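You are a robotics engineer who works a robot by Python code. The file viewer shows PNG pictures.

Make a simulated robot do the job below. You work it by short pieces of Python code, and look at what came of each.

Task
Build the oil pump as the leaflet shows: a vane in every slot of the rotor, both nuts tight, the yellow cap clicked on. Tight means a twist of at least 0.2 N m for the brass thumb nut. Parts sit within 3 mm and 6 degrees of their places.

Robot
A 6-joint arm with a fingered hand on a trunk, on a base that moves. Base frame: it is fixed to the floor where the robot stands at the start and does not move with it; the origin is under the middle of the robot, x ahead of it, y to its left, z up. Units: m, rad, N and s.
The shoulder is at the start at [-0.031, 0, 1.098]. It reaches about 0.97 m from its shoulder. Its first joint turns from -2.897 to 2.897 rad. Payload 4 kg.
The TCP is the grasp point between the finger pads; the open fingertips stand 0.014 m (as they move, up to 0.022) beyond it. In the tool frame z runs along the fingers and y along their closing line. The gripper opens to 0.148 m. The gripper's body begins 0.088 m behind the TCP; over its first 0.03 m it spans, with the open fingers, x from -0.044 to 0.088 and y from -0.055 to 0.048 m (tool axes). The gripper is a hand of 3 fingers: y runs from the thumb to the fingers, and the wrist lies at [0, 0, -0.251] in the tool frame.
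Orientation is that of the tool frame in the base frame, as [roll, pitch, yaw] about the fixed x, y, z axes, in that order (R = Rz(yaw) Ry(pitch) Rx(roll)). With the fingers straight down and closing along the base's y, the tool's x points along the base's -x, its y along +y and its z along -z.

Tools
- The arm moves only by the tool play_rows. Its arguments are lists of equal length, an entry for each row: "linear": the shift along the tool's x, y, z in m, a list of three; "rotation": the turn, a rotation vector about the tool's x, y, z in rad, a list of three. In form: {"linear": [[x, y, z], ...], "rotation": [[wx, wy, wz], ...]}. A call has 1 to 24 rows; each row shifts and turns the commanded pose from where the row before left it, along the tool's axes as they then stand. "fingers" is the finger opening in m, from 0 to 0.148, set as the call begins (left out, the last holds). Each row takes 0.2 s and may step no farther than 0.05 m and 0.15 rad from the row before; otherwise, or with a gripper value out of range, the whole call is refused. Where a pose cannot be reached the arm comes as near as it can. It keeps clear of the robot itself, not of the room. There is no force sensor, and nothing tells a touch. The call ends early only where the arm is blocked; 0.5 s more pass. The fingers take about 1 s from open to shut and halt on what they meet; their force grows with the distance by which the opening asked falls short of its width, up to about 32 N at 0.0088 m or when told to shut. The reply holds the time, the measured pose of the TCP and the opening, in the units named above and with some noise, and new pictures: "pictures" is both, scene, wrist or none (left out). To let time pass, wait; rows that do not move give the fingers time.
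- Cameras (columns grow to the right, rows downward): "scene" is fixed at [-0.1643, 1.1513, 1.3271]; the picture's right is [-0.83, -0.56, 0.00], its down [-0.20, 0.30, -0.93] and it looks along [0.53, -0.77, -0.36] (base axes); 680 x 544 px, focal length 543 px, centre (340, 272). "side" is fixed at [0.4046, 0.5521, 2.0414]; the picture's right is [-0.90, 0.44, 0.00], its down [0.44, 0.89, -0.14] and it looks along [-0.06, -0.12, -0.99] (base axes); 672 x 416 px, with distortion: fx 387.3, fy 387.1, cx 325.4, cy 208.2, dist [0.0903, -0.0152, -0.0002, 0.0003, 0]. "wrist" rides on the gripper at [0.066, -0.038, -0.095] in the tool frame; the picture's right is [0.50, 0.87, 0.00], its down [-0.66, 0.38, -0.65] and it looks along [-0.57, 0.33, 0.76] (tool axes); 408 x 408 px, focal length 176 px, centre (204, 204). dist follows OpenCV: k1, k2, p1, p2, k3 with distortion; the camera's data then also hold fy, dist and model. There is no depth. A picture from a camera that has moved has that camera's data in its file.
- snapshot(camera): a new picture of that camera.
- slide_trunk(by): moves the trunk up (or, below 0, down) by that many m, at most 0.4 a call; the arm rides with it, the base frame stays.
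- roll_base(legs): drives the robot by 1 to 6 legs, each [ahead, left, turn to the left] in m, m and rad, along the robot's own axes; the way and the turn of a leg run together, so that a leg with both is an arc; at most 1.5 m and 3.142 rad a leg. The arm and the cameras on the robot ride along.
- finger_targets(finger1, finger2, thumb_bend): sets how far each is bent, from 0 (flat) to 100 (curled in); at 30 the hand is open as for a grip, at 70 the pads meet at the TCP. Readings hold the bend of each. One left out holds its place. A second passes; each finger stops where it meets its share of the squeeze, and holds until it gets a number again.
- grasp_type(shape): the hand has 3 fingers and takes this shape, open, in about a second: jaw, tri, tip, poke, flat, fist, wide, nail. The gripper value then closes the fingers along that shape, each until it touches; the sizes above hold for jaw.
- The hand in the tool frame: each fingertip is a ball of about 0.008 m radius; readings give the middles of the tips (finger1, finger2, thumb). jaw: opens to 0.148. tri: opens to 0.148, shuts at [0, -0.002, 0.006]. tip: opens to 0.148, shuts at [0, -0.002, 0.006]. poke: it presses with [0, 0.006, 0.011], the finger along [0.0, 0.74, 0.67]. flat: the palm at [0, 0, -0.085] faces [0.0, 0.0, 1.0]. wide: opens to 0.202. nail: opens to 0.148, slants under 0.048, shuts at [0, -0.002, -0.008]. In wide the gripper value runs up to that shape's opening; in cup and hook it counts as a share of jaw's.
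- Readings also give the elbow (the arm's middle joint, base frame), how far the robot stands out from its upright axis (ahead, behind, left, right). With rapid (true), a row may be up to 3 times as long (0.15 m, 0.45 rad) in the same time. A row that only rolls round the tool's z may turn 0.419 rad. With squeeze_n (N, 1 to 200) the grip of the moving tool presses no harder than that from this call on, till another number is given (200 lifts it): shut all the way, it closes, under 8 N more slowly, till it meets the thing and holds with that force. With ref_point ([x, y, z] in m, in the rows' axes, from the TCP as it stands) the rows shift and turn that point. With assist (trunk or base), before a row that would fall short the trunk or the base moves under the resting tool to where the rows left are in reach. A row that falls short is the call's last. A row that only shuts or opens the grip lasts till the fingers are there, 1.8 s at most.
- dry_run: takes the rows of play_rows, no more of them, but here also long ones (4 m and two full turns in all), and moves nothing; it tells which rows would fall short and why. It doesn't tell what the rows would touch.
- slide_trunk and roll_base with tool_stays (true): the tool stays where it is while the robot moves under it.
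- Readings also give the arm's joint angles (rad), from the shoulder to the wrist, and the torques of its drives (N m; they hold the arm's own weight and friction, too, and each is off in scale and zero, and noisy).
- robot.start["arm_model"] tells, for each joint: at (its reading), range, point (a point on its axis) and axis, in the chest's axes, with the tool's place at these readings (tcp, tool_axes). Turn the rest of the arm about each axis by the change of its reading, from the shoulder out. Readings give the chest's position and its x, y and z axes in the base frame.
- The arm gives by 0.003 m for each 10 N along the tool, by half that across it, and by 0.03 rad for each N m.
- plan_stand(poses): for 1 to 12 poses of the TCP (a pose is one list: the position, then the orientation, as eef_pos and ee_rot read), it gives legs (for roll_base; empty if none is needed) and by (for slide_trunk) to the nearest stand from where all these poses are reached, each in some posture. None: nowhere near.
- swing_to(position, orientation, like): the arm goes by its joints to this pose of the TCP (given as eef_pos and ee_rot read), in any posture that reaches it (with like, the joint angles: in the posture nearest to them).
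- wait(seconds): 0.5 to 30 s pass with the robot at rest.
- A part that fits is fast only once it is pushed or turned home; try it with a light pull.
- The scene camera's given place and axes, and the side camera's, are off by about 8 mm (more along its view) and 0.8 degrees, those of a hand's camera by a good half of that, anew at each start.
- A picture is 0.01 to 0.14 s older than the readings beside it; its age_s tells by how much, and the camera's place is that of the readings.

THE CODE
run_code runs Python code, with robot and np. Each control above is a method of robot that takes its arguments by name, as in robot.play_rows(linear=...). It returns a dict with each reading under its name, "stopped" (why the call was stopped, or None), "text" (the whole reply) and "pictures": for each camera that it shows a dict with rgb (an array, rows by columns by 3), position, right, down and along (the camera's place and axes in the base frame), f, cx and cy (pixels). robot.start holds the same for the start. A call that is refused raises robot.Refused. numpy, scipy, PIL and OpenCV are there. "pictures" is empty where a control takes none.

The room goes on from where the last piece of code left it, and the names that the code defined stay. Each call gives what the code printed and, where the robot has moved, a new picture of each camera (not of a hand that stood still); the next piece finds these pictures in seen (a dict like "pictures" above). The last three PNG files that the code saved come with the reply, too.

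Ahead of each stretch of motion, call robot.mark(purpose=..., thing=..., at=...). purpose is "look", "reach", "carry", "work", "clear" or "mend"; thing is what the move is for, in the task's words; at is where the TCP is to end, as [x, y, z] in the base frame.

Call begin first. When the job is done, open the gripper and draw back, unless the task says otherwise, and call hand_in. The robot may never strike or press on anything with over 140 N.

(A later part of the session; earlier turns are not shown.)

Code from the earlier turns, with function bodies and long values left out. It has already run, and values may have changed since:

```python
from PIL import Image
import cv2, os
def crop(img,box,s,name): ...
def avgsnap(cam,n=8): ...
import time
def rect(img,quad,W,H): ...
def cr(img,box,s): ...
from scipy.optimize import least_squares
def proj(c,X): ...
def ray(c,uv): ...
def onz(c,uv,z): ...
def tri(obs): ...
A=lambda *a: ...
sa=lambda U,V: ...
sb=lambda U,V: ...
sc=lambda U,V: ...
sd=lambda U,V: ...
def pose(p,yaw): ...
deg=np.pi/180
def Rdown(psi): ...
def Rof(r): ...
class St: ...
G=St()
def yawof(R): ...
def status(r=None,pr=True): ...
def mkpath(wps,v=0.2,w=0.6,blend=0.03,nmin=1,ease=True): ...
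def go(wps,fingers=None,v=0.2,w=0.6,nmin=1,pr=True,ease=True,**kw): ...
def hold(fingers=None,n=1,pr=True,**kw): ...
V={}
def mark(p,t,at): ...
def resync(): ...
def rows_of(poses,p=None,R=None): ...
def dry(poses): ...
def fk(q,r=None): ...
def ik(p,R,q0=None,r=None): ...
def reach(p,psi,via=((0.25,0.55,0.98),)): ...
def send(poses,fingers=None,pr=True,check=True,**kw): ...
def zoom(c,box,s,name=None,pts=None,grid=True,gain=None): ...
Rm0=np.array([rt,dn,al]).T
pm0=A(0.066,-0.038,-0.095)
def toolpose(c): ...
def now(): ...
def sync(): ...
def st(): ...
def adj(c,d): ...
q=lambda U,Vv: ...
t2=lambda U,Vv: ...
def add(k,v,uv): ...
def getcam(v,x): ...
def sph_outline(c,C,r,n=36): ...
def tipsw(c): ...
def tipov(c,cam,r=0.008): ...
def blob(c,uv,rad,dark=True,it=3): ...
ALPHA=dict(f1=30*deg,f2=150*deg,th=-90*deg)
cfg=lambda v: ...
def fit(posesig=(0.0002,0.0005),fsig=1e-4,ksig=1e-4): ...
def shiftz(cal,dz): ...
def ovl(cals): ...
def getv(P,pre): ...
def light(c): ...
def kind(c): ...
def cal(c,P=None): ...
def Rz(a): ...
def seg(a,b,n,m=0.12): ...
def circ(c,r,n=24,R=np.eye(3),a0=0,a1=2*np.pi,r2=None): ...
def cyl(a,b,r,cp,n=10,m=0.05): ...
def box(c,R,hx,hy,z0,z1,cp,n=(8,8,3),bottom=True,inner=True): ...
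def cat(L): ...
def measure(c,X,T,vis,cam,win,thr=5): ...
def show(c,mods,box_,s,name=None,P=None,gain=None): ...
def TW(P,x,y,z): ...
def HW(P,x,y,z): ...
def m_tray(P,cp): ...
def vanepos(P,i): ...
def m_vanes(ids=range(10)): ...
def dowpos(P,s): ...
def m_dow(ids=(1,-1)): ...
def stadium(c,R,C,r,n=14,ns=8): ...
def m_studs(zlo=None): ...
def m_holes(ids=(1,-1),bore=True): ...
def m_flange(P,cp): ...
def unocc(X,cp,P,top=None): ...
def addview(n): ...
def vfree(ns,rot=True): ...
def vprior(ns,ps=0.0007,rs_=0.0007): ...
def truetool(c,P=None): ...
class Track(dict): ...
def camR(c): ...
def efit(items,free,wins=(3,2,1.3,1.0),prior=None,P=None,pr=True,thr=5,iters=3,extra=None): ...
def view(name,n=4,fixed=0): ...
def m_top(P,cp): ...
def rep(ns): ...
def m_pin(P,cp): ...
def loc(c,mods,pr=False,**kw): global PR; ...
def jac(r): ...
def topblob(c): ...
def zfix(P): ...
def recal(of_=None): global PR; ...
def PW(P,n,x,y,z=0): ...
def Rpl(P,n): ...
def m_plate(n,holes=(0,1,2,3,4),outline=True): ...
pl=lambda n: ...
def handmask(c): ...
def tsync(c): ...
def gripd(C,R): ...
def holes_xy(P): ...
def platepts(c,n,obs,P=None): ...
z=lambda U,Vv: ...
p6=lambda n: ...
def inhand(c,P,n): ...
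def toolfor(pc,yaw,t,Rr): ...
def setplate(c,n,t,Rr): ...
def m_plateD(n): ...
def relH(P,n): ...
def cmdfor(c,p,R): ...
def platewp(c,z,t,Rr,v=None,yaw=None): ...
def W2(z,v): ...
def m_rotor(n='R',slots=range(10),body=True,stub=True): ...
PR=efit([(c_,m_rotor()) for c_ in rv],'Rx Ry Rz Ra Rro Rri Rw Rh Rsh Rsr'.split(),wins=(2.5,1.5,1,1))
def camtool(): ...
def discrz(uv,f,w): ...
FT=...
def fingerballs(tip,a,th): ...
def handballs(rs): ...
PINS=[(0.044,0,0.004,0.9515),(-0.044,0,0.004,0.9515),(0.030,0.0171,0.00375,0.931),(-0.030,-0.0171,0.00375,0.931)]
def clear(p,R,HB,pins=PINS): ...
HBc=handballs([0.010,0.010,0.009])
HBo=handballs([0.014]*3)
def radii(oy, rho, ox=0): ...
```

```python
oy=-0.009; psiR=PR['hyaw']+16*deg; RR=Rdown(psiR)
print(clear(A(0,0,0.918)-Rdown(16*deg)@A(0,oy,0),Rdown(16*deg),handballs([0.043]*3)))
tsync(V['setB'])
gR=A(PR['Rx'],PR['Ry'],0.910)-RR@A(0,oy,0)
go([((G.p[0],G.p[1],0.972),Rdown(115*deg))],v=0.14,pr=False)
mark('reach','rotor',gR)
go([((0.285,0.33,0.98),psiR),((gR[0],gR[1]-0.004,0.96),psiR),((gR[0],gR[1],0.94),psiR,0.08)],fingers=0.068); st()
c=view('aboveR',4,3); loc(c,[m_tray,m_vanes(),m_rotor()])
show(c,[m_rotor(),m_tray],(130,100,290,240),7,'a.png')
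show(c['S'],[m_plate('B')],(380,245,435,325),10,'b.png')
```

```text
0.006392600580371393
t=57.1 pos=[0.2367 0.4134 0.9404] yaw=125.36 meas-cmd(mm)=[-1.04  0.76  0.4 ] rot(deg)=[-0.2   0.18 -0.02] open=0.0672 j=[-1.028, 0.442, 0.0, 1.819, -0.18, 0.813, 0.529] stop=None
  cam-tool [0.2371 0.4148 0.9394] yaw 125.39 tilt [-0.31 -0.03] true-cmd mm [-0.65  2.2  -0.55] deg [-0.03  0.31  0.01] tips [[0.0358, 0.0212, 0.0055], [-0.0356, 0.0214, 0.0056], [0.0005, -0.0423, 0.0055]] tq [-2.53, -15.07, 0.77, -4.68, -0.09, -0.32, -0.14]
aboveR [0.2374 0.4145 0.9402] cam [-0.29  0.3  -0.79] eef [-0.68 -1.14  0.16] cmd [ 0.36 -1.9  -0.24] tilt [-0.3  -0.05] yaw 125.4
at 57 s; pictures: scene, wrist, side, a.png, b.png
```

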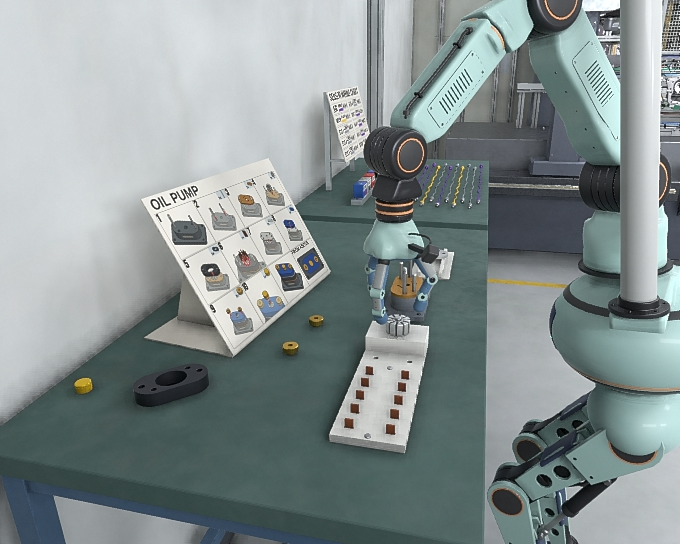

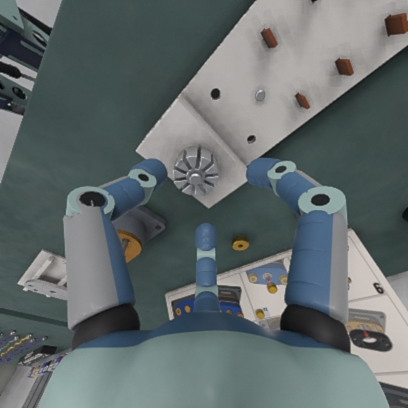

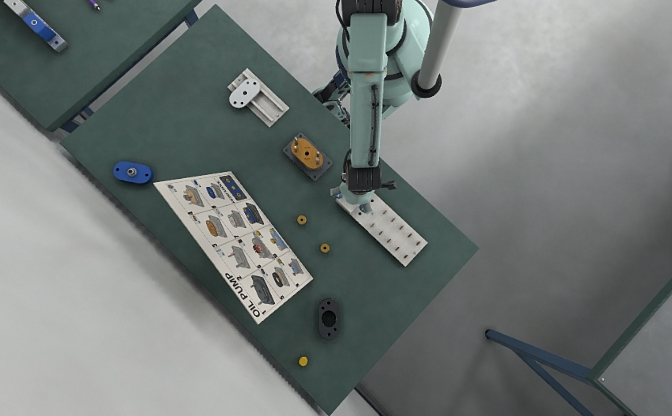

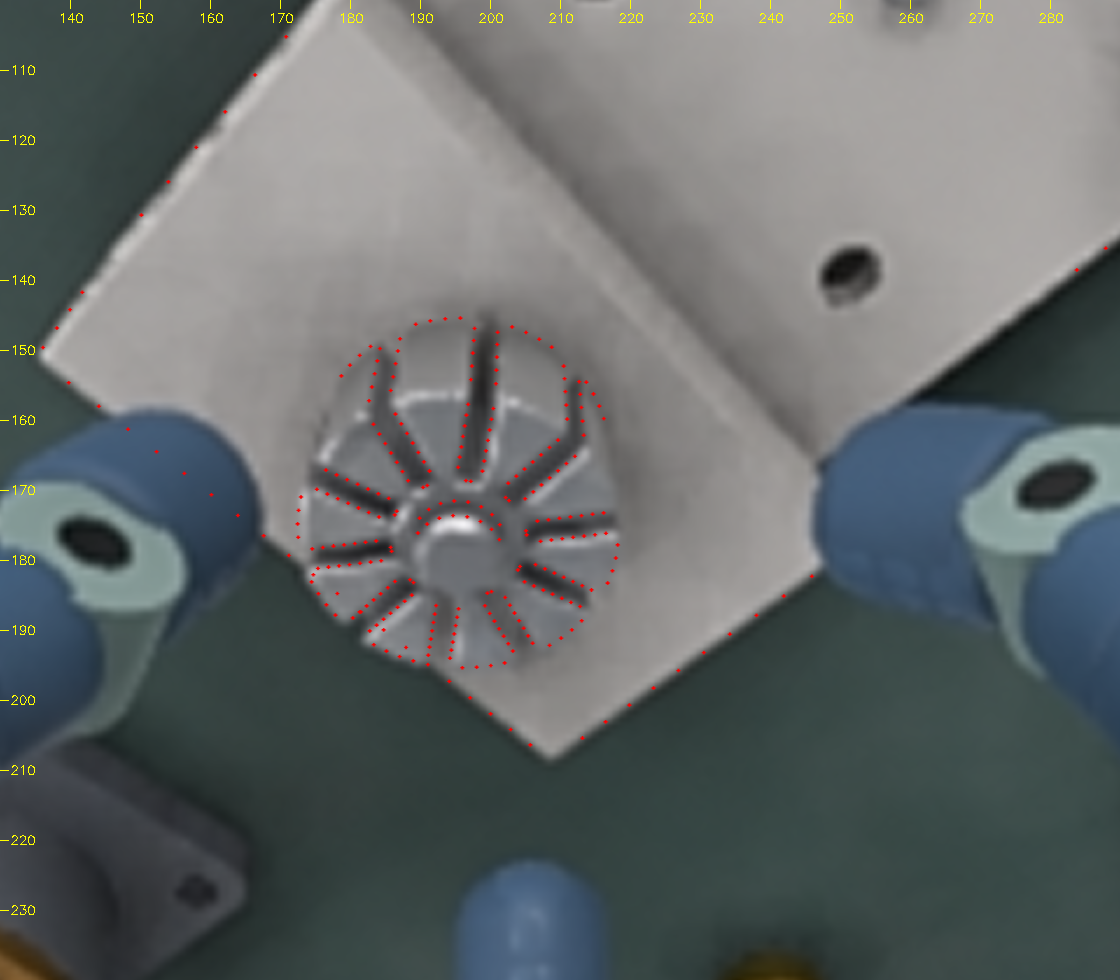

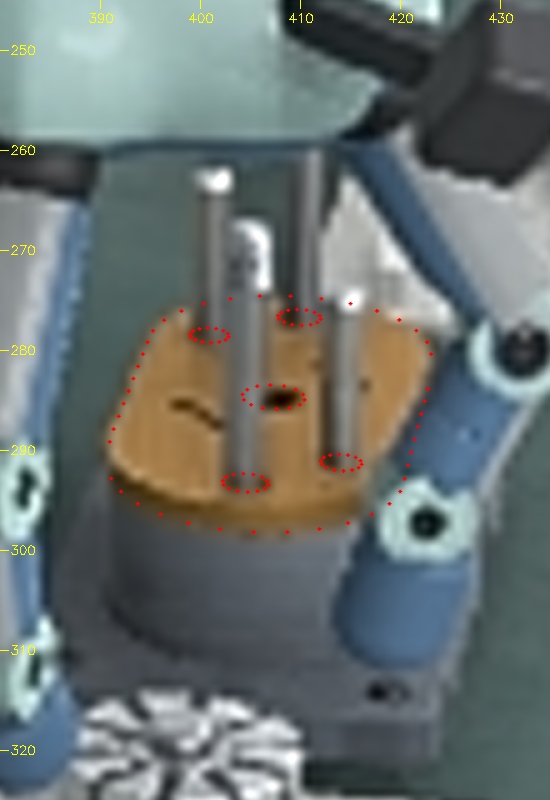

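```python
p,R=cmdfor(c,gR,RR)
go([(p,R)],v=0.07); st()
hold(fingers=0.0,squeeze_n=12); st(); print(G.r['bend'])
mark('carry','rotor',HW(PR,0,0,0.918)-RR@A(0,oy,0))
go([(G.p+A(0,0,0.012),None,0.04),(G.p+A(0,0,0.05),None,0.09)]); st()
c=view('liftR',4,4); p_,R_=loc(c,[m_tray,m_vanes()])
PR['Rz']+=0.05; PR['Rrx']=PR['Rry']=0
P2=efit([(c,m_rotor()),(c['S'],m_rotor(),0.7)],p6('R'),wins=(3,2,1.2,1))
tR,RRh=inhand(c,P2,'R')
show(c,[m_rotor()],(150,140,250,240),10,'a.png',P=P2)
show(c['S'],[m_rotor()],(370,265,435,345),11,'b.png',P=P2)
```

```text
t=58.3 pos=[0.238  0.4123 0.91  ] yaw=125.36 meas-cmd(mm)=[-0.1   1.56  0.24] rot(deg)=[-0.15  0.55 -0.01] open=0.0672 j=[-1.014, 0.487, 0.0, 1.843, -0.192, 0.742, 0.534] stop=None
  cam-tool [0.2381 0.4118 0.9087] yaw 125.34 tilt [-0.35  0.  ] true-cmd mm [-0.01  1.01 -1.09] deg [-0.04  0.66 -0.02] tips [[0.0358, 0.0212, 0.0055], [-0.0356, 0.0214, 0.0056], [0.0005, -0.0423, 0.0055]] tq [-2.54, -15.8, 0.67, -4.17, -0.15, -0.32, -0.15]
t=60.4 pos=[0.2382 0.4127 0.9097] yaw=125.36 meas-cmd(mm)=[ 0.1   1.96 -0.06] rot(deg)=[-0.15  0.55 -0.01] open=0.0375 j=[-1.014, 0.489, 0.0, 1.843, -0.192, 0.74, 0.534] stop=None
  cam-tool [0.2383 0.4121 0.9085] yaw 125.34 tilt [-0.33  0.04] true-cmd mm [ 0.23  1.37 -1.27] deg [-0.01  0.63 -0.03] tips [[0.0165, 0.0104, 0.0045], [-0.0172, 0.0101, 0.0052], [0.0008, -0.0315, 0.005]] tq [-2.58, -15.43, 0.59, -4.03, -0.02, 0.13, -0.2]
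[64.0, 64.0, 57.0]
t=62.0 pos=[0.2358 0.4123 0.9598] yaw=125.36 meas-cmd(mm)=[-2.3   1.56  0.04] rot(deg)=[-0.15  0.55 -0.01] open=0.0367 j=[-1.028, 0.403, 0.0, 1.813, -0.173, 0.855, 0.52] stop=None
  cam-tool [0.2383 0.4104 0.9602] yaw 125.42 tilt [-0.23 -0.07] true-cmd mm [ 0.23 -0.31  0.39] deg [-0.11  0.54  0.05] tips [[0.0156, 0.0097, 0.0045], [-0.016, 0.009, 0.0054], [0.0008, -0.0315, 0.005]] tq [-2.95, -15.28, 0.57, -5.62, -0.13, -0.13, -0.12]
liftR [0.2376 0.4115 0.9597] cam [ 0.72 -1.07  0.45] eef [-1.81  0.8   0.1 ] cmd [ 0.49 -0.76  0.06] tilt [-0.24 -0.06] yaw 125.4
Rx=0.22949(0.10) Ry=0.40693(0.08) Rz=0.96120(0.14) Ra=-0.03079(4.16) Rrx=-0.07849(5.26) Rry=0.02352(5.72)
rms [(147, 0.58), (179, 0.69)]
in hand mm [ 0.98 -9.28 -1.46] rot deg [ -1.39  -5.5  127.09]
at 62 s; pictures: scene, wrist, side, a.png, b.png
```

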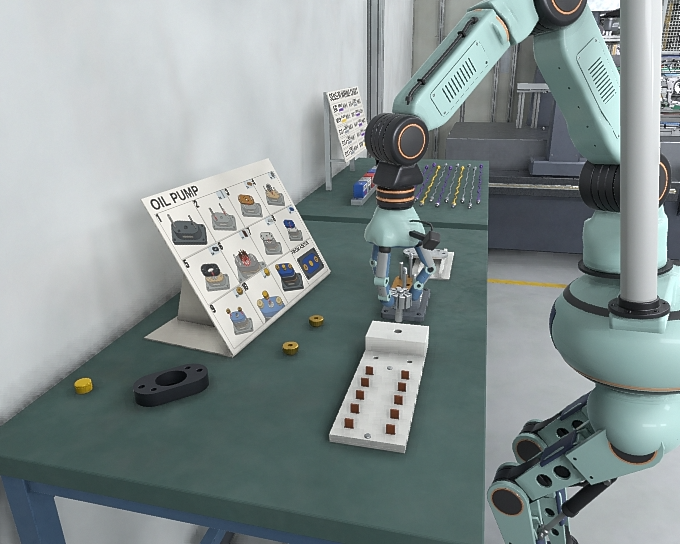

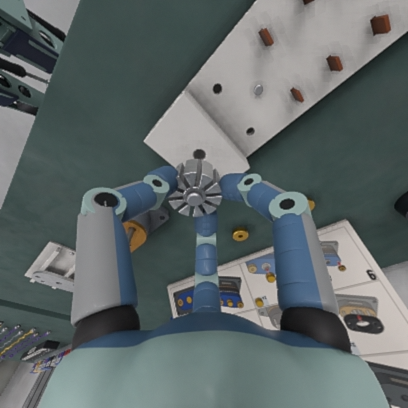

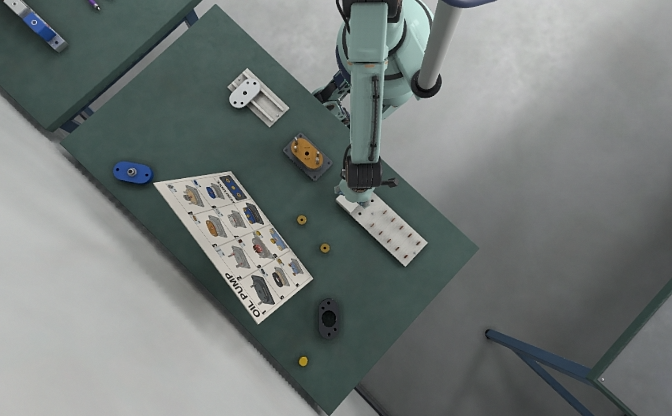

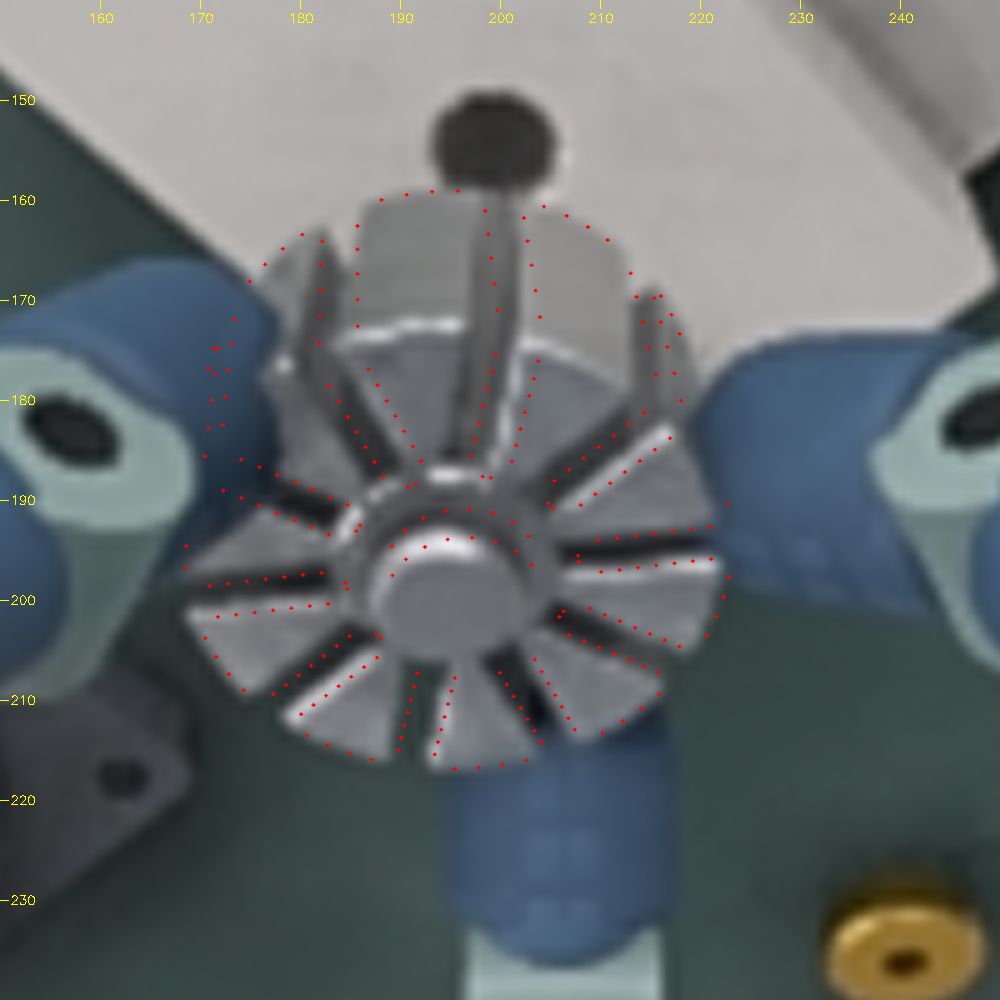

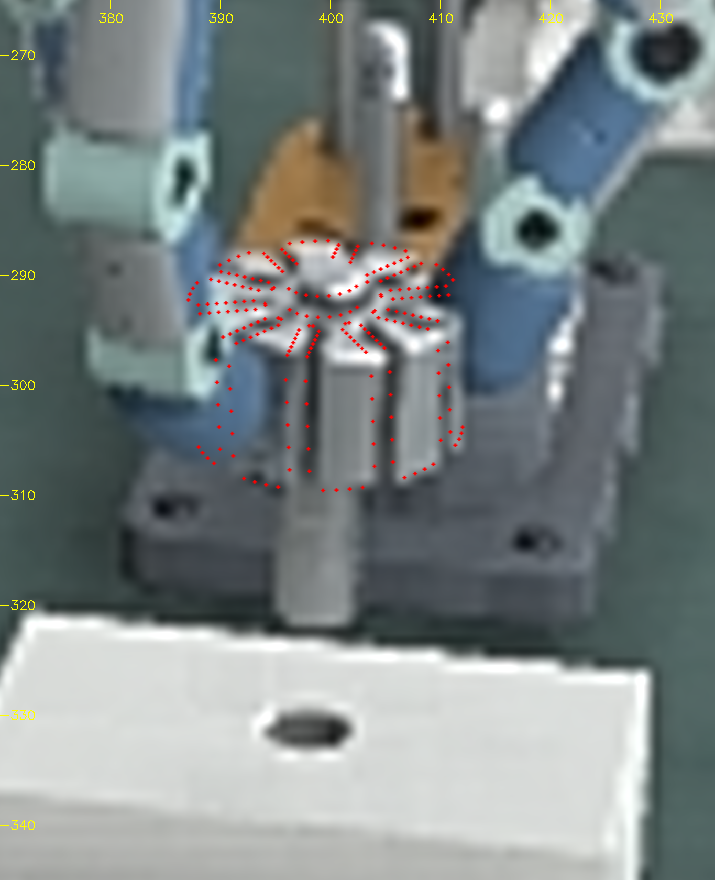

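```python
from scipy.ndimage import gaussian_filter
import scipy.sparse as sp
def raster(cam,faces,box_,ss=4):
    """faces: list of (id, vertices Nx3, convex planar). z-buffered id map, ss x ss samples per pixel"""
    x0,y0,x1,y1=box_;W,H=(x1-x0)*ss,(y1-y0)*ss;ID=np.zeros((H,W),np.int32);Z=np.zeros((H,W))
    Rc=camR(cam);allv=np.vstack([f[1] for f in faces]);U=(proj(cam,allv)-A(x0,y0))*ss-0.5;iz=1/((allv-cam['position'])@Rc[:,2]);k=0
    for fid,v in faces:
        u=U[k:k+len(v)];w=iz[k:k+len(v)];k+=len(v)
        xa,ya=np.maximum(np.ceil(u.min(0)),0).astype(int);xb,yb=np.minimum(np.floor(u.max(0))+1,(W,H)).astype(int)
        if xa>=xb or ya>=yb: continue
        e=np.roll(u,-1,0)-u;ar=(u[:,0]*e[:,1]-u[:,1]*e[:,0]).sum()
        if abs(ar)<1e-6: continue
        X=np.arange(xa,xb)[None,:];Y=np.arange(ya,yb)[:,None];m=np.ones((yb-ya,xb-xa),bool);sg=np.sign(ar)
        for i in range(len(u)): m&=sg*(e[i,0]*(Y-u[i,1])-e[i,1]*(X-u[i,0]))>=0
        co=np.linalg.lstsq(np.c_[u,np.ones(len(u))],w,rcond=None)[0];z=co[0]*X+co[1]*Y+co[2]
        m&=z>Z[ya:yb,xa:xb];Z[ya:yb,xa:xb][m]=z[m];ID[ya:yb,xa:xb][m]=fid
    return ID
def ringpts(r,z,n,a0=0,a1=2*np.pi,r2=None):
    t=np.linspace(a0,a1,n+1);return np.c_[r*np.cos(t),(r2 or r)*np.sin(t),z+0*t]
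def strip(fid,a,b,per=None): return [(fid+(i//per if per else 0),np.array([a[i],a[i+1],b[i+1],b[i]])) for i in range(len(a)-1)]
def rotor_faces(P,shaft=True):
    ro,ri,w,ch,h=P['Rro'],P['Rri'],P['Rw'],P['Rch'],P['Rh'];F=[]
    for k in range(10):
        R=Rz(k*np.pi/5);b=100+k*20;s=np.sin(np.pi/5);c_=np.cos(np.pi/5)
        def outl(w,ri_,ro_,z):
            a=np.arcsin(w/ro_);arc=ringpts(ro_,z,4,a,np.pi/5-a)
            return np.vstack([[ri_,w,z],arc,[ri_*c_+w*s,ri_*s-w*c_,z]])@R.T
        t=outl(w+ch,ri-ch,ro-ch,0);m=outl(w,ri,ro,-ch);bt=outl(w,ri,ro,-h)
        F.append((b,t));F+=strip(b+1,t[:2],m[:2])+strip(b+2,t[1:6],m[1:6],2)+strip(b+4,t[5:],m[5:])
        F+=strip(b+5,m[:2],bt[:2])+strip(b+6,m[1:6],bt[1:6],1)+strip(b+10,m[5:],bt[5:])
        e=lambda w,r,z:np.array([[r,-w,z],[r,w,z]])@R.T
        F+=strip(b+11,e(w+ch,ri-ch,0),e(w,ri,-ch))+strip(b+12,e(w,ri,-ch),e(w,ri,-h))
        F.append((b+13,np.vstack([[0,0,0],e(w+ch,ri-ch,0),t[-1]])))
    sr,sh,sc_=P['Rsr'],P['Rsh'],P['Rsc']
    F.append((50,ringpts(sr-sc_,sh,20)[:-1]));F+=strip(51,ringpts(sr-sc_,sh,20),ringpts(sr,sh-sc_,20),2)+strip(61,ringpts(sr,sh-sc_,20),ringpts(sr,0,20),2)
    if shaft: F+=strip(71,ringpts(sr,-h,20),ringpts(sr,-h-P['RL'],20),2)
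    return F
def place(F,R,t): return [(i,v@R.T+t) for i,v in F]
def design(ID,ss,sig,ids=None):
    H,W=ID.shape[0]//ss,ID.shape[1]//ss
    if ids is None: ids=np.unique(ID)
    lut=np.full(max(ID.max(),ids.max())+1,0);lut[ids]=np.arange(len(ids));L=lut[ID]
    pix=(np.arange(H*ss)[:,None]//ss)*W+np.arange(W*ss)[None,:]//ss
    M=np.bincount((L*(H*W)+pix).ravel(),minlength=len(ids)*H*W).reshape(len(ids),H,W)/ss**2
    return gaussian_filter(M,(0,sig,sig),mode='nearest').reshape(len(ids),-1).T,ids
def rfit(jobs,free,P=None,steps=None,prior=None,iters=5,ss=6,pr=True,lam=0.02):
    """picture matching: jobs = (picture, faces(P), box, psf sigma, background cell px, weight). Each face gets its own colour."""
    P=dict(P or PR);P0=dict(P);prior=prior or {};steps=steps or {};out=[]
    def ren(job,Q,ids=None):
        c,fn,b,sig,cell=job[:5];ID=raster(cal(c,Q),fn(Q),b,ss)
        Y,X=np.mgrid[0:ID.shape[0],0:ID.shape[1]];bg=ID<10
        ID=np.where(bg,2000+ID*400+(Y//(ss*cell))*20+X//(ss*cell),ID)
        return ID
    for it in range(iters):
        H=np.zeros((len(free),)*2);g=np.zeros(len(free));out=[];rm=[]
        for job in jobs:
            c,fn,b,sig,cell,wt=job[:6];img=c['f32'][b[1]:b[3],b[0]:b[2]].reshape(-1,3);m=~handmask(c)[b[1]:b[3],b[0]:b[2]].ravel() if len(job)<7 else job[6].ravel()
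            ID=ren(job,P);M,ids=design(ID,ss,sig);w=m*1.0;mu=np.median(img[m],0)
            for _ in range(3):
                Mw=M*w[:,None];N=Mw.T@M+lam*np.eye(len(ids));col=np.linalg.solve(N,Mw.T@(img-mu));r=img-mu-M@col
                e2=(r**2).mean(1);s2=max(np.median(e2[m])*4,9);w=m/(1+e2/s2)
            out.append(((M@col+mu).reshape(b[3]-b[1],b[2]-b[0],3),img.reshape(b[3]-b[1],b[2]-b[0],3),m));rm.append(round(float(np.sqrt(e2[m].mean())),1))
            lut=np.zeros((7000,3));lut[ids]=col;J=[]
            Tr=Track(P);cal(c,Tr);fn(Tr)
            def im(Q):
                a=lut[ren(job,Q)];a=a.reshape(a.shape[0]//ss,ss,a.shape[1]//ss,ss,3).mean((1,3));return gaussian_filter(a,(sig,sig,0),mode='nearest').reshape(-1,3)
            for k in free:
                if k not in Tr.used: J.append(np.zeros_like(r));continue
                h=steps.get(k,0.012 if k[1:] in('a','rx','ry') else 0.00015);Q1=dict(P);Q1[k]+=h;Q2=dict(P);Q2[k]-=h;d=(im(Q1)-im(Q2))/(2*h)
                Mw=M*w[:,None];J.append(d-M@np.linalg.solve(Mw.T@M+lam*np.eye(len(ids)),Mw.T@d))
            J=np.array(J).reshape(len(free),-1);ww=np.repeat(w,3)*wt/(s2*6);H+=(J*ww)@J.T;g+=(J*ww)@r.ravel()
        for j,k in enumerate(free):
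            mu_,sg=prior.get(k,(P0[k],0.1 if k[1:] in('a','rx','ry') else 0.003));H[j,j]+=1/sg**2;g[j]-=(P[k]-mu_)/sg**2
        d=np.linalg.solve(H,g) if len(free) else []
        for j,k in enumerate(free): P[k]+=d[j]
        sd_=np.sqrt(np.diag(np.linalg.inv(H))) if len(free) else []
        if not len(free) or (np.abs(d)/sd_).max()<0.25: break
    if pr: print(' '.join(f"{k}={P[k]:.5f}({e*1000:.2f})" for k,e in zip(free,sd_)),'rms',rm,'it',it)
    G.out=out;G.sd=dict(zip(free,sd_));return P
def showfit(name,s=8,gain=None):
    rows=[]
    for a,b,m in G.out:
        d=np.clip(128+(b-a)*3,0,255)*m.reshape(a.shape[:2])[...,None]
        if gain: a=(a-gain[0])*255/(gain[1]-gain[0]);b=(b-gain[0])*255/(gain[1]-gain[0])
        r=np.clip(np.hstack([b,a,d]),0,255).astype(np.uint8);k=1400/r.shape[1] if s is None else s;rows.append(cv2.resize(r,None,fx=k,fy=k,interpolation=cv2.INTER_CUBIC))
    W=max(r.shape[1] for r in rows);Image.fromarray(np.vstack([np.pad(r,((0,4),(0,W-r.shape[1]),(0,0))) for r in rows])).save(name)
PR.update(Rch=0.0005,Rsc=0.0008,RL=0.026,Rsh=0.0045,Rw=0.0015,Rz=0.9103,Rrx=0,Rry=0)
f_rot=lambda P:place(rotor_faces(P),Rpl(P,'R'),PW(P,'R',0,0))
f_rot0=lambda P:place(rotor_faces(P,False),Rpl(P,'R'),PW(P,'R',0,0))
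t=time.time()
P3=rfit([(V['aboveR'],f_rot0,(168,140,224,200),0.6,8,1),(V['overN'],f_rot0,(334,80,408,140),0.6,8,1)],'Rx Ry Rz Ra Rro Rri Rw Rch Rh Rsh Rsr Rsc'.split(),iters=6); print(time.time()-t)
showfit('a.png',None)
```

```text
Rx=0.23059(0.02) Ry=0.40749(0.02) Rz=0.91055(0.04) Ra=0.02351(0.89) Rro=0.02058(0.02) Rri=0.00878(0.05) Rw=0.00162(0.02) Rch=0.00039(0.04) Rh=0.02261(0.18) Rsh=0.00466(0.10) Rsr=0.00610(0.05) Rsc=0.00118(0.07) rms [9.7, 13.3] it 5
40.24021506309509
at 62 s; pictures: a.png
```

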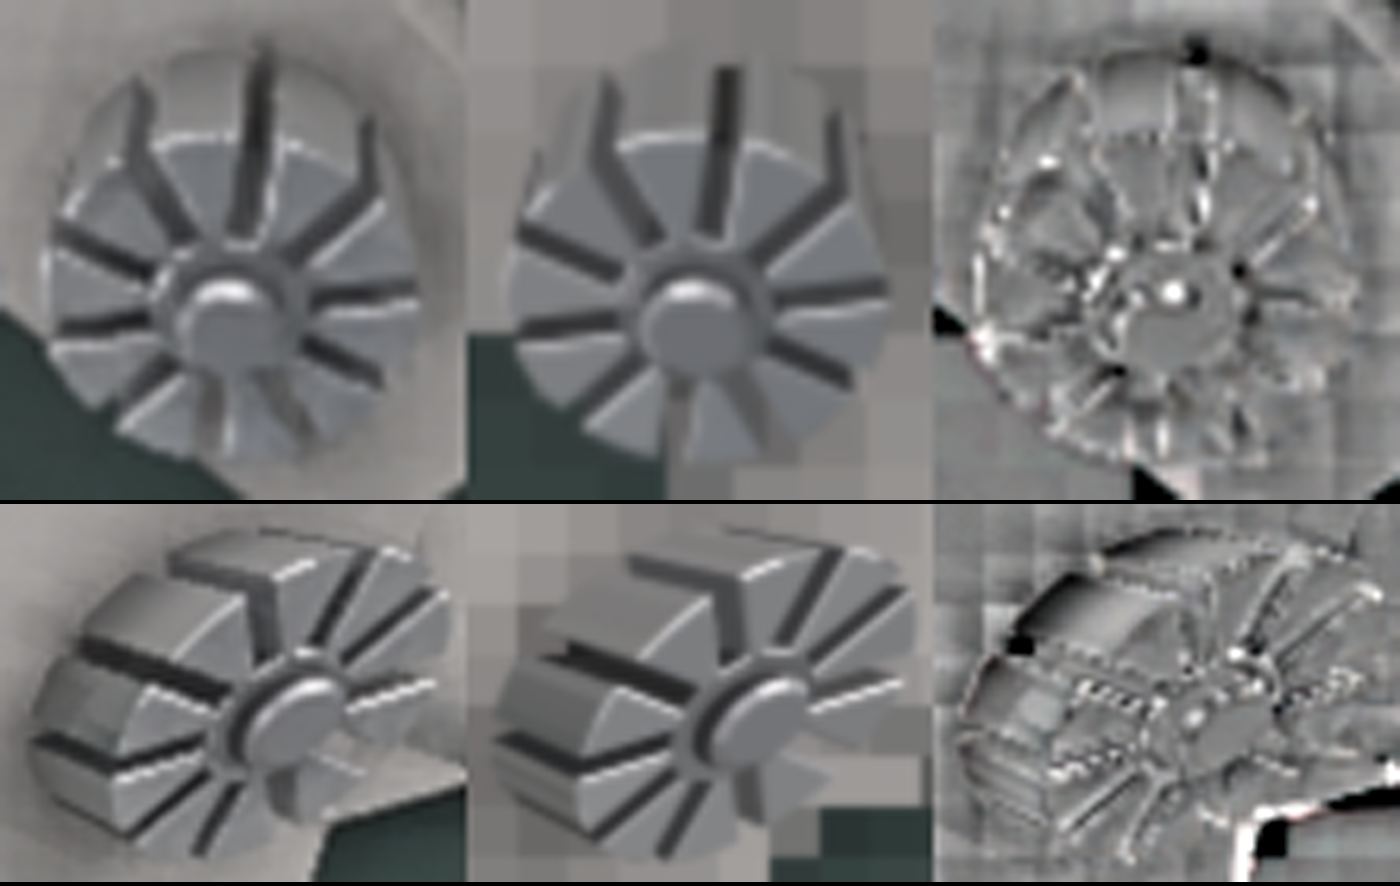

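```python
PR.update({k:P3[k] for k in 'Rx Ry Rz Ra Rro Rri Rw Rch Rsh Rsr Rsc'.split()}); PR['Rh']=0.022; PR['Rz']+=0.0505; PR['Rx']-=0.0006
RT=A(P3['Rx'],P3['Ry'],P3['Rz'])
P2=rfit([(c,f_rot,(164,156,228,222),0.6,8,1),(c['S'],f_rot,(384,284,416,326),0.5,6,1)],p6('R')+['RL'],iters=7,steps={'RL':0.0005})
tR,RRh=inhand(c,P2,'R'); showfit('a.png',6)
```

```text
Rx=0.22975(0.06) Ry=0.40684(0.04) Rz=0.96072(0.09) Ra=0.01110(2.19) Rrx=-0.01217(3.00) Rry=-0.01220(3.20) RL=0.03241(0.53) rms [17.6, 40.1] it 6
in hand mm [ 0.76 -9.11 -0.98] rot deg [ -1.39  -0.18 124.76]
at 62 s; pictures: a.png
```

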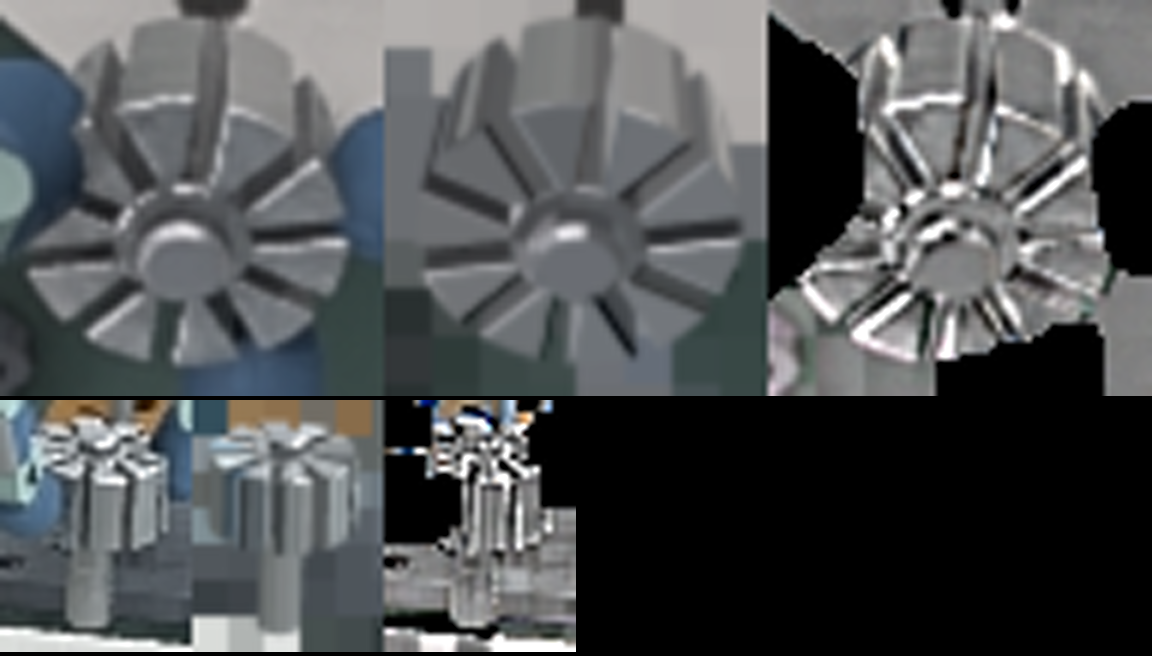

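```python
z=lambda U,Vv:A(150+U/10,140+Vv/10)
outer=[z(492,335),z(640,405),z(715,545),z(672,668),z(555,740),z(412,762),z(270,705),z(185,590),None,z(318,355)]
inner=[z(468,468),z(548,500),z(560,555),z(555,620),None,z(432,665),z(372,632),z(328,588),z(340,515),z(385,470)]
cam=cal(c);P2=dict(PR);ks=p6('R')
k0=np.argmin([np.linalg.norm(proj(cam,PW(PR,'R',0.02*np.cos(k*np.pi/5),0.02*np.sin(k*np.pi/5)))[0]-outer[0]) for k in range(10)])
def f(x):
    P2.update(zip(ks,x));o=[]
    for j in range(10):
        a=(k0-j)*np.pi/5
        for L,r in((outer,0.0205),(inner,0.0088)):
            if L[j] is not None: o.append(proj(cam,PW(P2,'R',r*np.cos(a),r*np.sin(a)))[0]-L[j])
    o.append(proj(cam,PW(P2,'R',0,0,0.0047))[0]-z(449,598))
    o.append(proj(cam,PW(P2,'R',0.0205*np.cos(k0*np.pi/5),0.0205*np.sin(k0*np.pi/5),-0.022))[0]-z(502,197))
    return np.concatenate(o)
s=least_squares(f,[PR[k] for k in ks],x_scale=0.001);print(s.x,np.abs(s.fun).max(),s.fun.std())
P2['RL']=0.026
P2=rfit([(c,f_rot0,(164,156,228,222),0.6,8,1)],p6('R'),iters=8,P=P2)
tR,RRh=inhand(c,P2,'R'); showfit('a.png',7)
def m_shaft(P,cp): return cyl(PW(P,'R',0,0,-P['Rh']),PW(P,'R',0,0,-P['Rh']-P['RL']),P['Rsr'],cp,10)+[circ(PW(P,'R',0,0,-P['Rh']-P['RL']),P['Rsr'],16)]
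show(c['S'],[m_rotor(),m_shaft],(378,280,422,335),16,'b.png',P=P2)
```

```text
[ 0.2302  0.4052  0.9588  0.0097 -0.0136 -0.0405] 1.6866067639083155 0.5583719201648298
Rx=0.22942(0.05) Ry=0.40565(0.03) Rz=0.96041(0.08) Ra=0.00480(1.53) Rrx=-0.01958(2.14) Rry=-0.03364(2.06) rms [11.7] it 7
in hand mm [ -0.02 -10.07  -0.67] rot deg [ -2.97   0.05 125.11]
at 62 s; pictures: a.png, b.png
```

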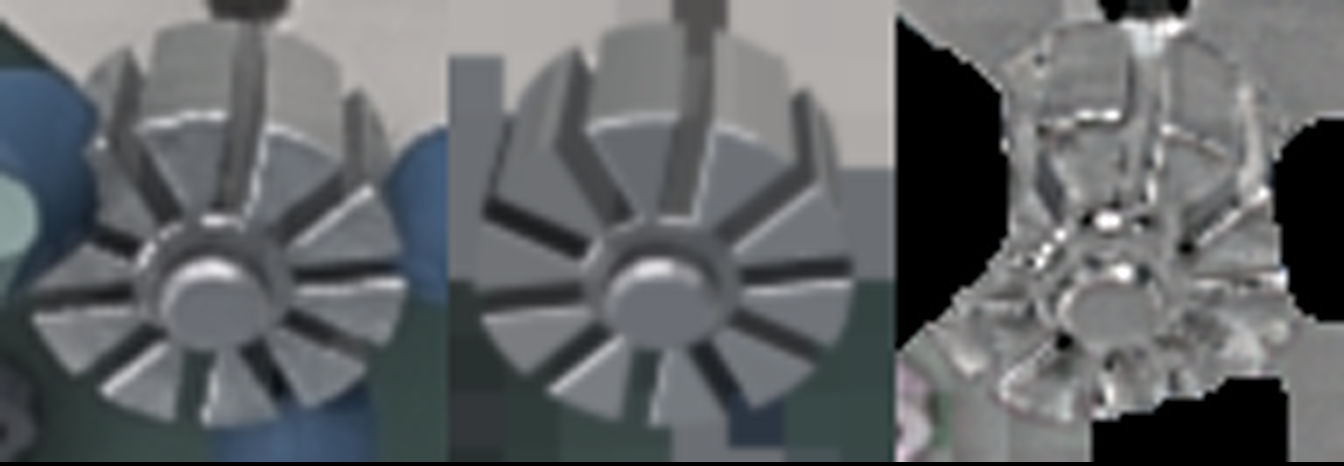

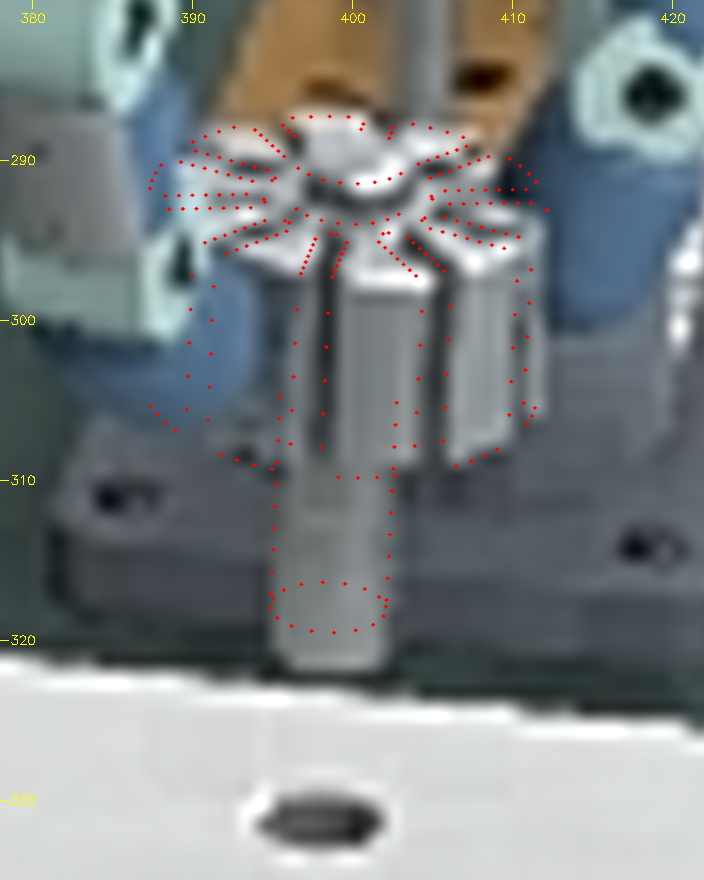

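```python
PR=P2; PR['RL']=0.030
yR=PR['hyaw']-3*np.pi/5
def rotwp(c,z,v=None,dxy=(0,0)):
    w=cmdfor(c,*toolfor(HW(PR,0,0,z)+A(*dxy,0),yR,tR,RRh)); return w+(v,) if v else w
p1,R1=rotwp(c,1.008)
go([((0.25,0.39,1.0),None),((0.285,0.31,1.016),R1),(p1+A(-0.002,0.008,0.002),R1),rotwp(c,0.985,0.1),rotwp(c,0.956,0.06)]); st()
c=view('overBore',4,4); p_,R_=loc(c,[m_flange,m_plate('B',())])
setplate(c,'R',tR,RRh)
PR=rfit([(c,f_rot0,(164,156,228,222),0.6,8,1)],p6('R'),iters=6)
tR,RRh=inhand(c,PR,'R'); relH(PR,'R'); print('shaft end',(PW(PR,'R',0,0,-0.052)-HW(PR,0,0,0))*1000)
show(c,[m_rotor(),m_plate('B'),m_flange],(130,90,280,240),7,'a.png')
show(c['S'],[m_shaft,m_plate('B',(0,))],(385,245,430,300),16,'b.png')
```

```text
t=64.4 pos=[0.3101 0.2375 0.955 ] yaw=126.39 meas-cmd(mm)=[-1.36  1.05 -0.19] rot(deg)=[-0.16  0.12 -0.06] open=0.0366 j=[-0.62, 0.215, 0.0, 2.072, -0.087, 0.747, 0.042] stop=None
  cam-tool [0.3113 0.2379 0.9548] yaw 126.53 tilt [-1.78  0.88] true-cmd mm [-0.12  1.42 -0.36] deg [-0.26  0.13  0.07] tips [[0.0146, 0.0104, 0.0045], [-0.0152, 0.0103, 0.0041], [0.0008, -0.0315, 0.005]] tq [-1.48, -13.3, 0.53, -4.63, -0.14, -0.23, -0.11]
overBore [0.3111 0.237  0.9551] cam [ 0.19  0.89 -0.23] eef [-1.05  0.52 -0.05] cmd [ 0.31 -0.53  0.13] tilt [-1.77  0.87] yaw 126.51
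Rx=0.30267(0.05) Ry=0.23052(0.03) Rz=0.95651(0.08) Ra=0.00318(1.50) Rrx=0.00599(2.61) Rry=-0.00040(2.24) rms [8.5] it 5
in hand mm [ -0.1  -10.68  -1.29] rot deg [ -2.28   0.41 126.33]
rel. housing mm [ -0.54   0.46 956.51] deg [   0.21   -0.34 -109.2 ]
shaft end [ -0.2354  -0.3538 904.5095]
at 64 s; pictures: scene, wrist, side, a.png, b.png
```

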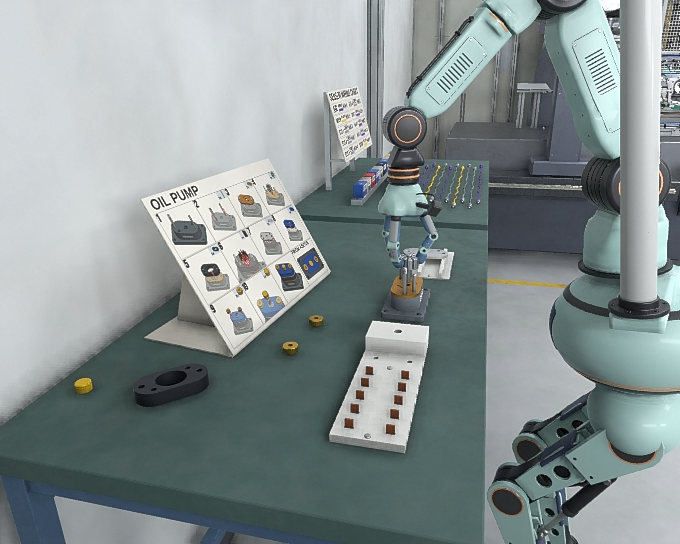

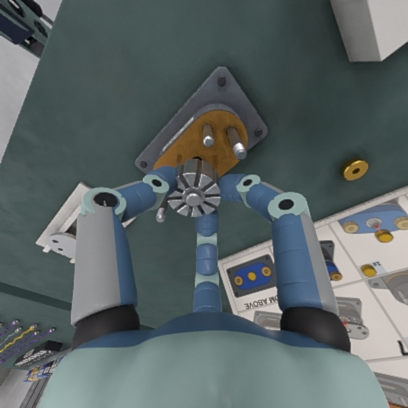

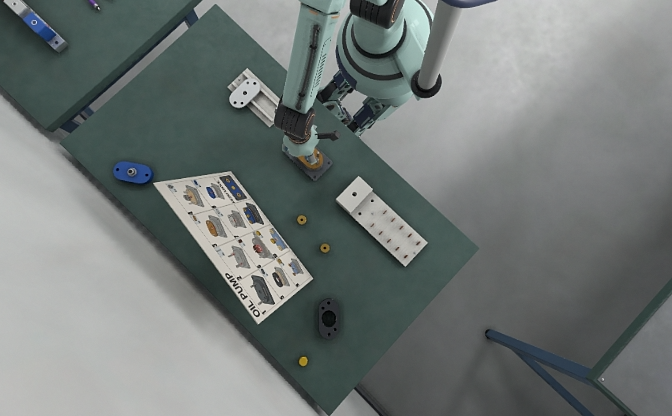

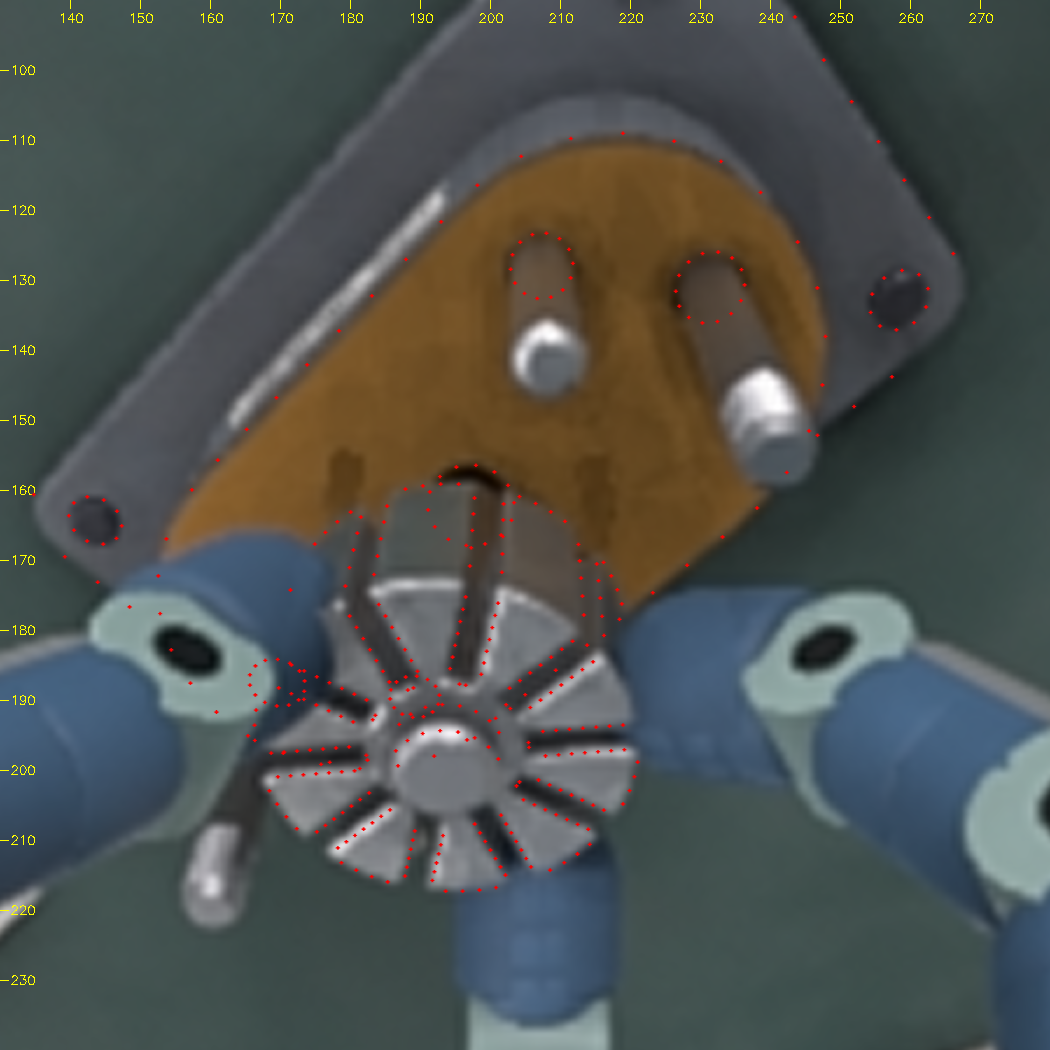

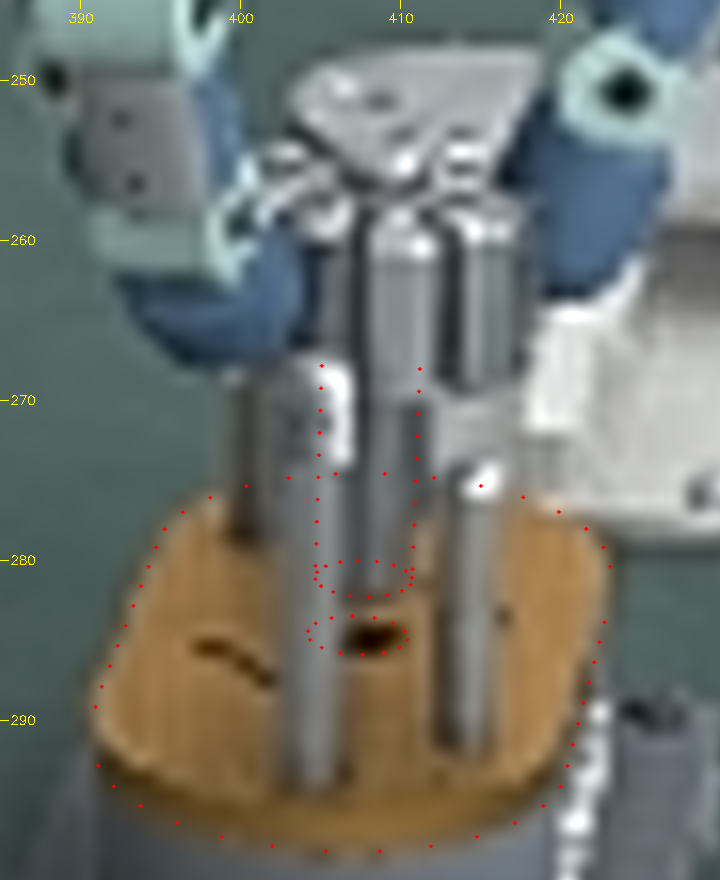

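```python
mark('work','rotor',toolfor(HW(PR,0,0,0.9187),yR,tR,RRh)[0])
go([rotwp(c,0.950,0.02),rotwp(c,0.937,0.025)],w=0.1,pr=False); e=st()
if e[2]<2 and G.r['joint torques'][3]<-3.4:
    go([rotwp(c,0.922,0.035),rotwp(c,0.9178,0.02)],w=0.1,pr=False); st()
c2=view('inBore',4,3); p_,R_=loc(c2,[m_flange,m_plate('B',())])
setplate(c2,'R',tR,RRh)
PR=rfit([(c2,f_rot0,(164,156,228,222),0.6,8,1)],p6('R'),iters=6); inhand(c2,PR,'R'); relH(PR,'R')
show(c2,[m_rotor(),m_plate('B'),m_flange],(130,100,280,250),7,'a.png')
```

```text
cam-tool [0.311  0.2379 0.9361] yaw 127.83 tilt [-2.04  0.73] true-cmd mm [-0.61  0.65  0.45] deg [-0.02  0.35  0.18] tips [[0.013, 0.0093, 0.0047], [-0.0127, 0.0094, 0.0033], [-0.0002, -0.0287, 0.0049]] tq [-1.59, -13.54, 0.51, -3.26, -0.09, 0.37, -0.1]
inBore [0.3113 0.238  0.9359] cam [-0.36 -0.04  0.23] eef [ 0.38  0.93 -0.56] cmd [ 0.26 -0.69 -0.22] tilt [-2.03  0.73] yaw 127.82
Rx=0.30257(0.05) Ry=0.23136(0.03) Rz=0.93738(0.08) Ra=0.02673(1.56) Rrx=-0.02447(2.70) Rry=-0.00297(2.37) rms [9.0] it 5
in hand mm [  0.19 -11.    -1.3 ] rot deg [ -3.59  -1.22 126.3 ]
rel. housing mm [  0.28   0.28 937.38] deg [  -1.09    1.23 -107.85]
at 66 s; pictures: scene, wrist, side, a.png
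```

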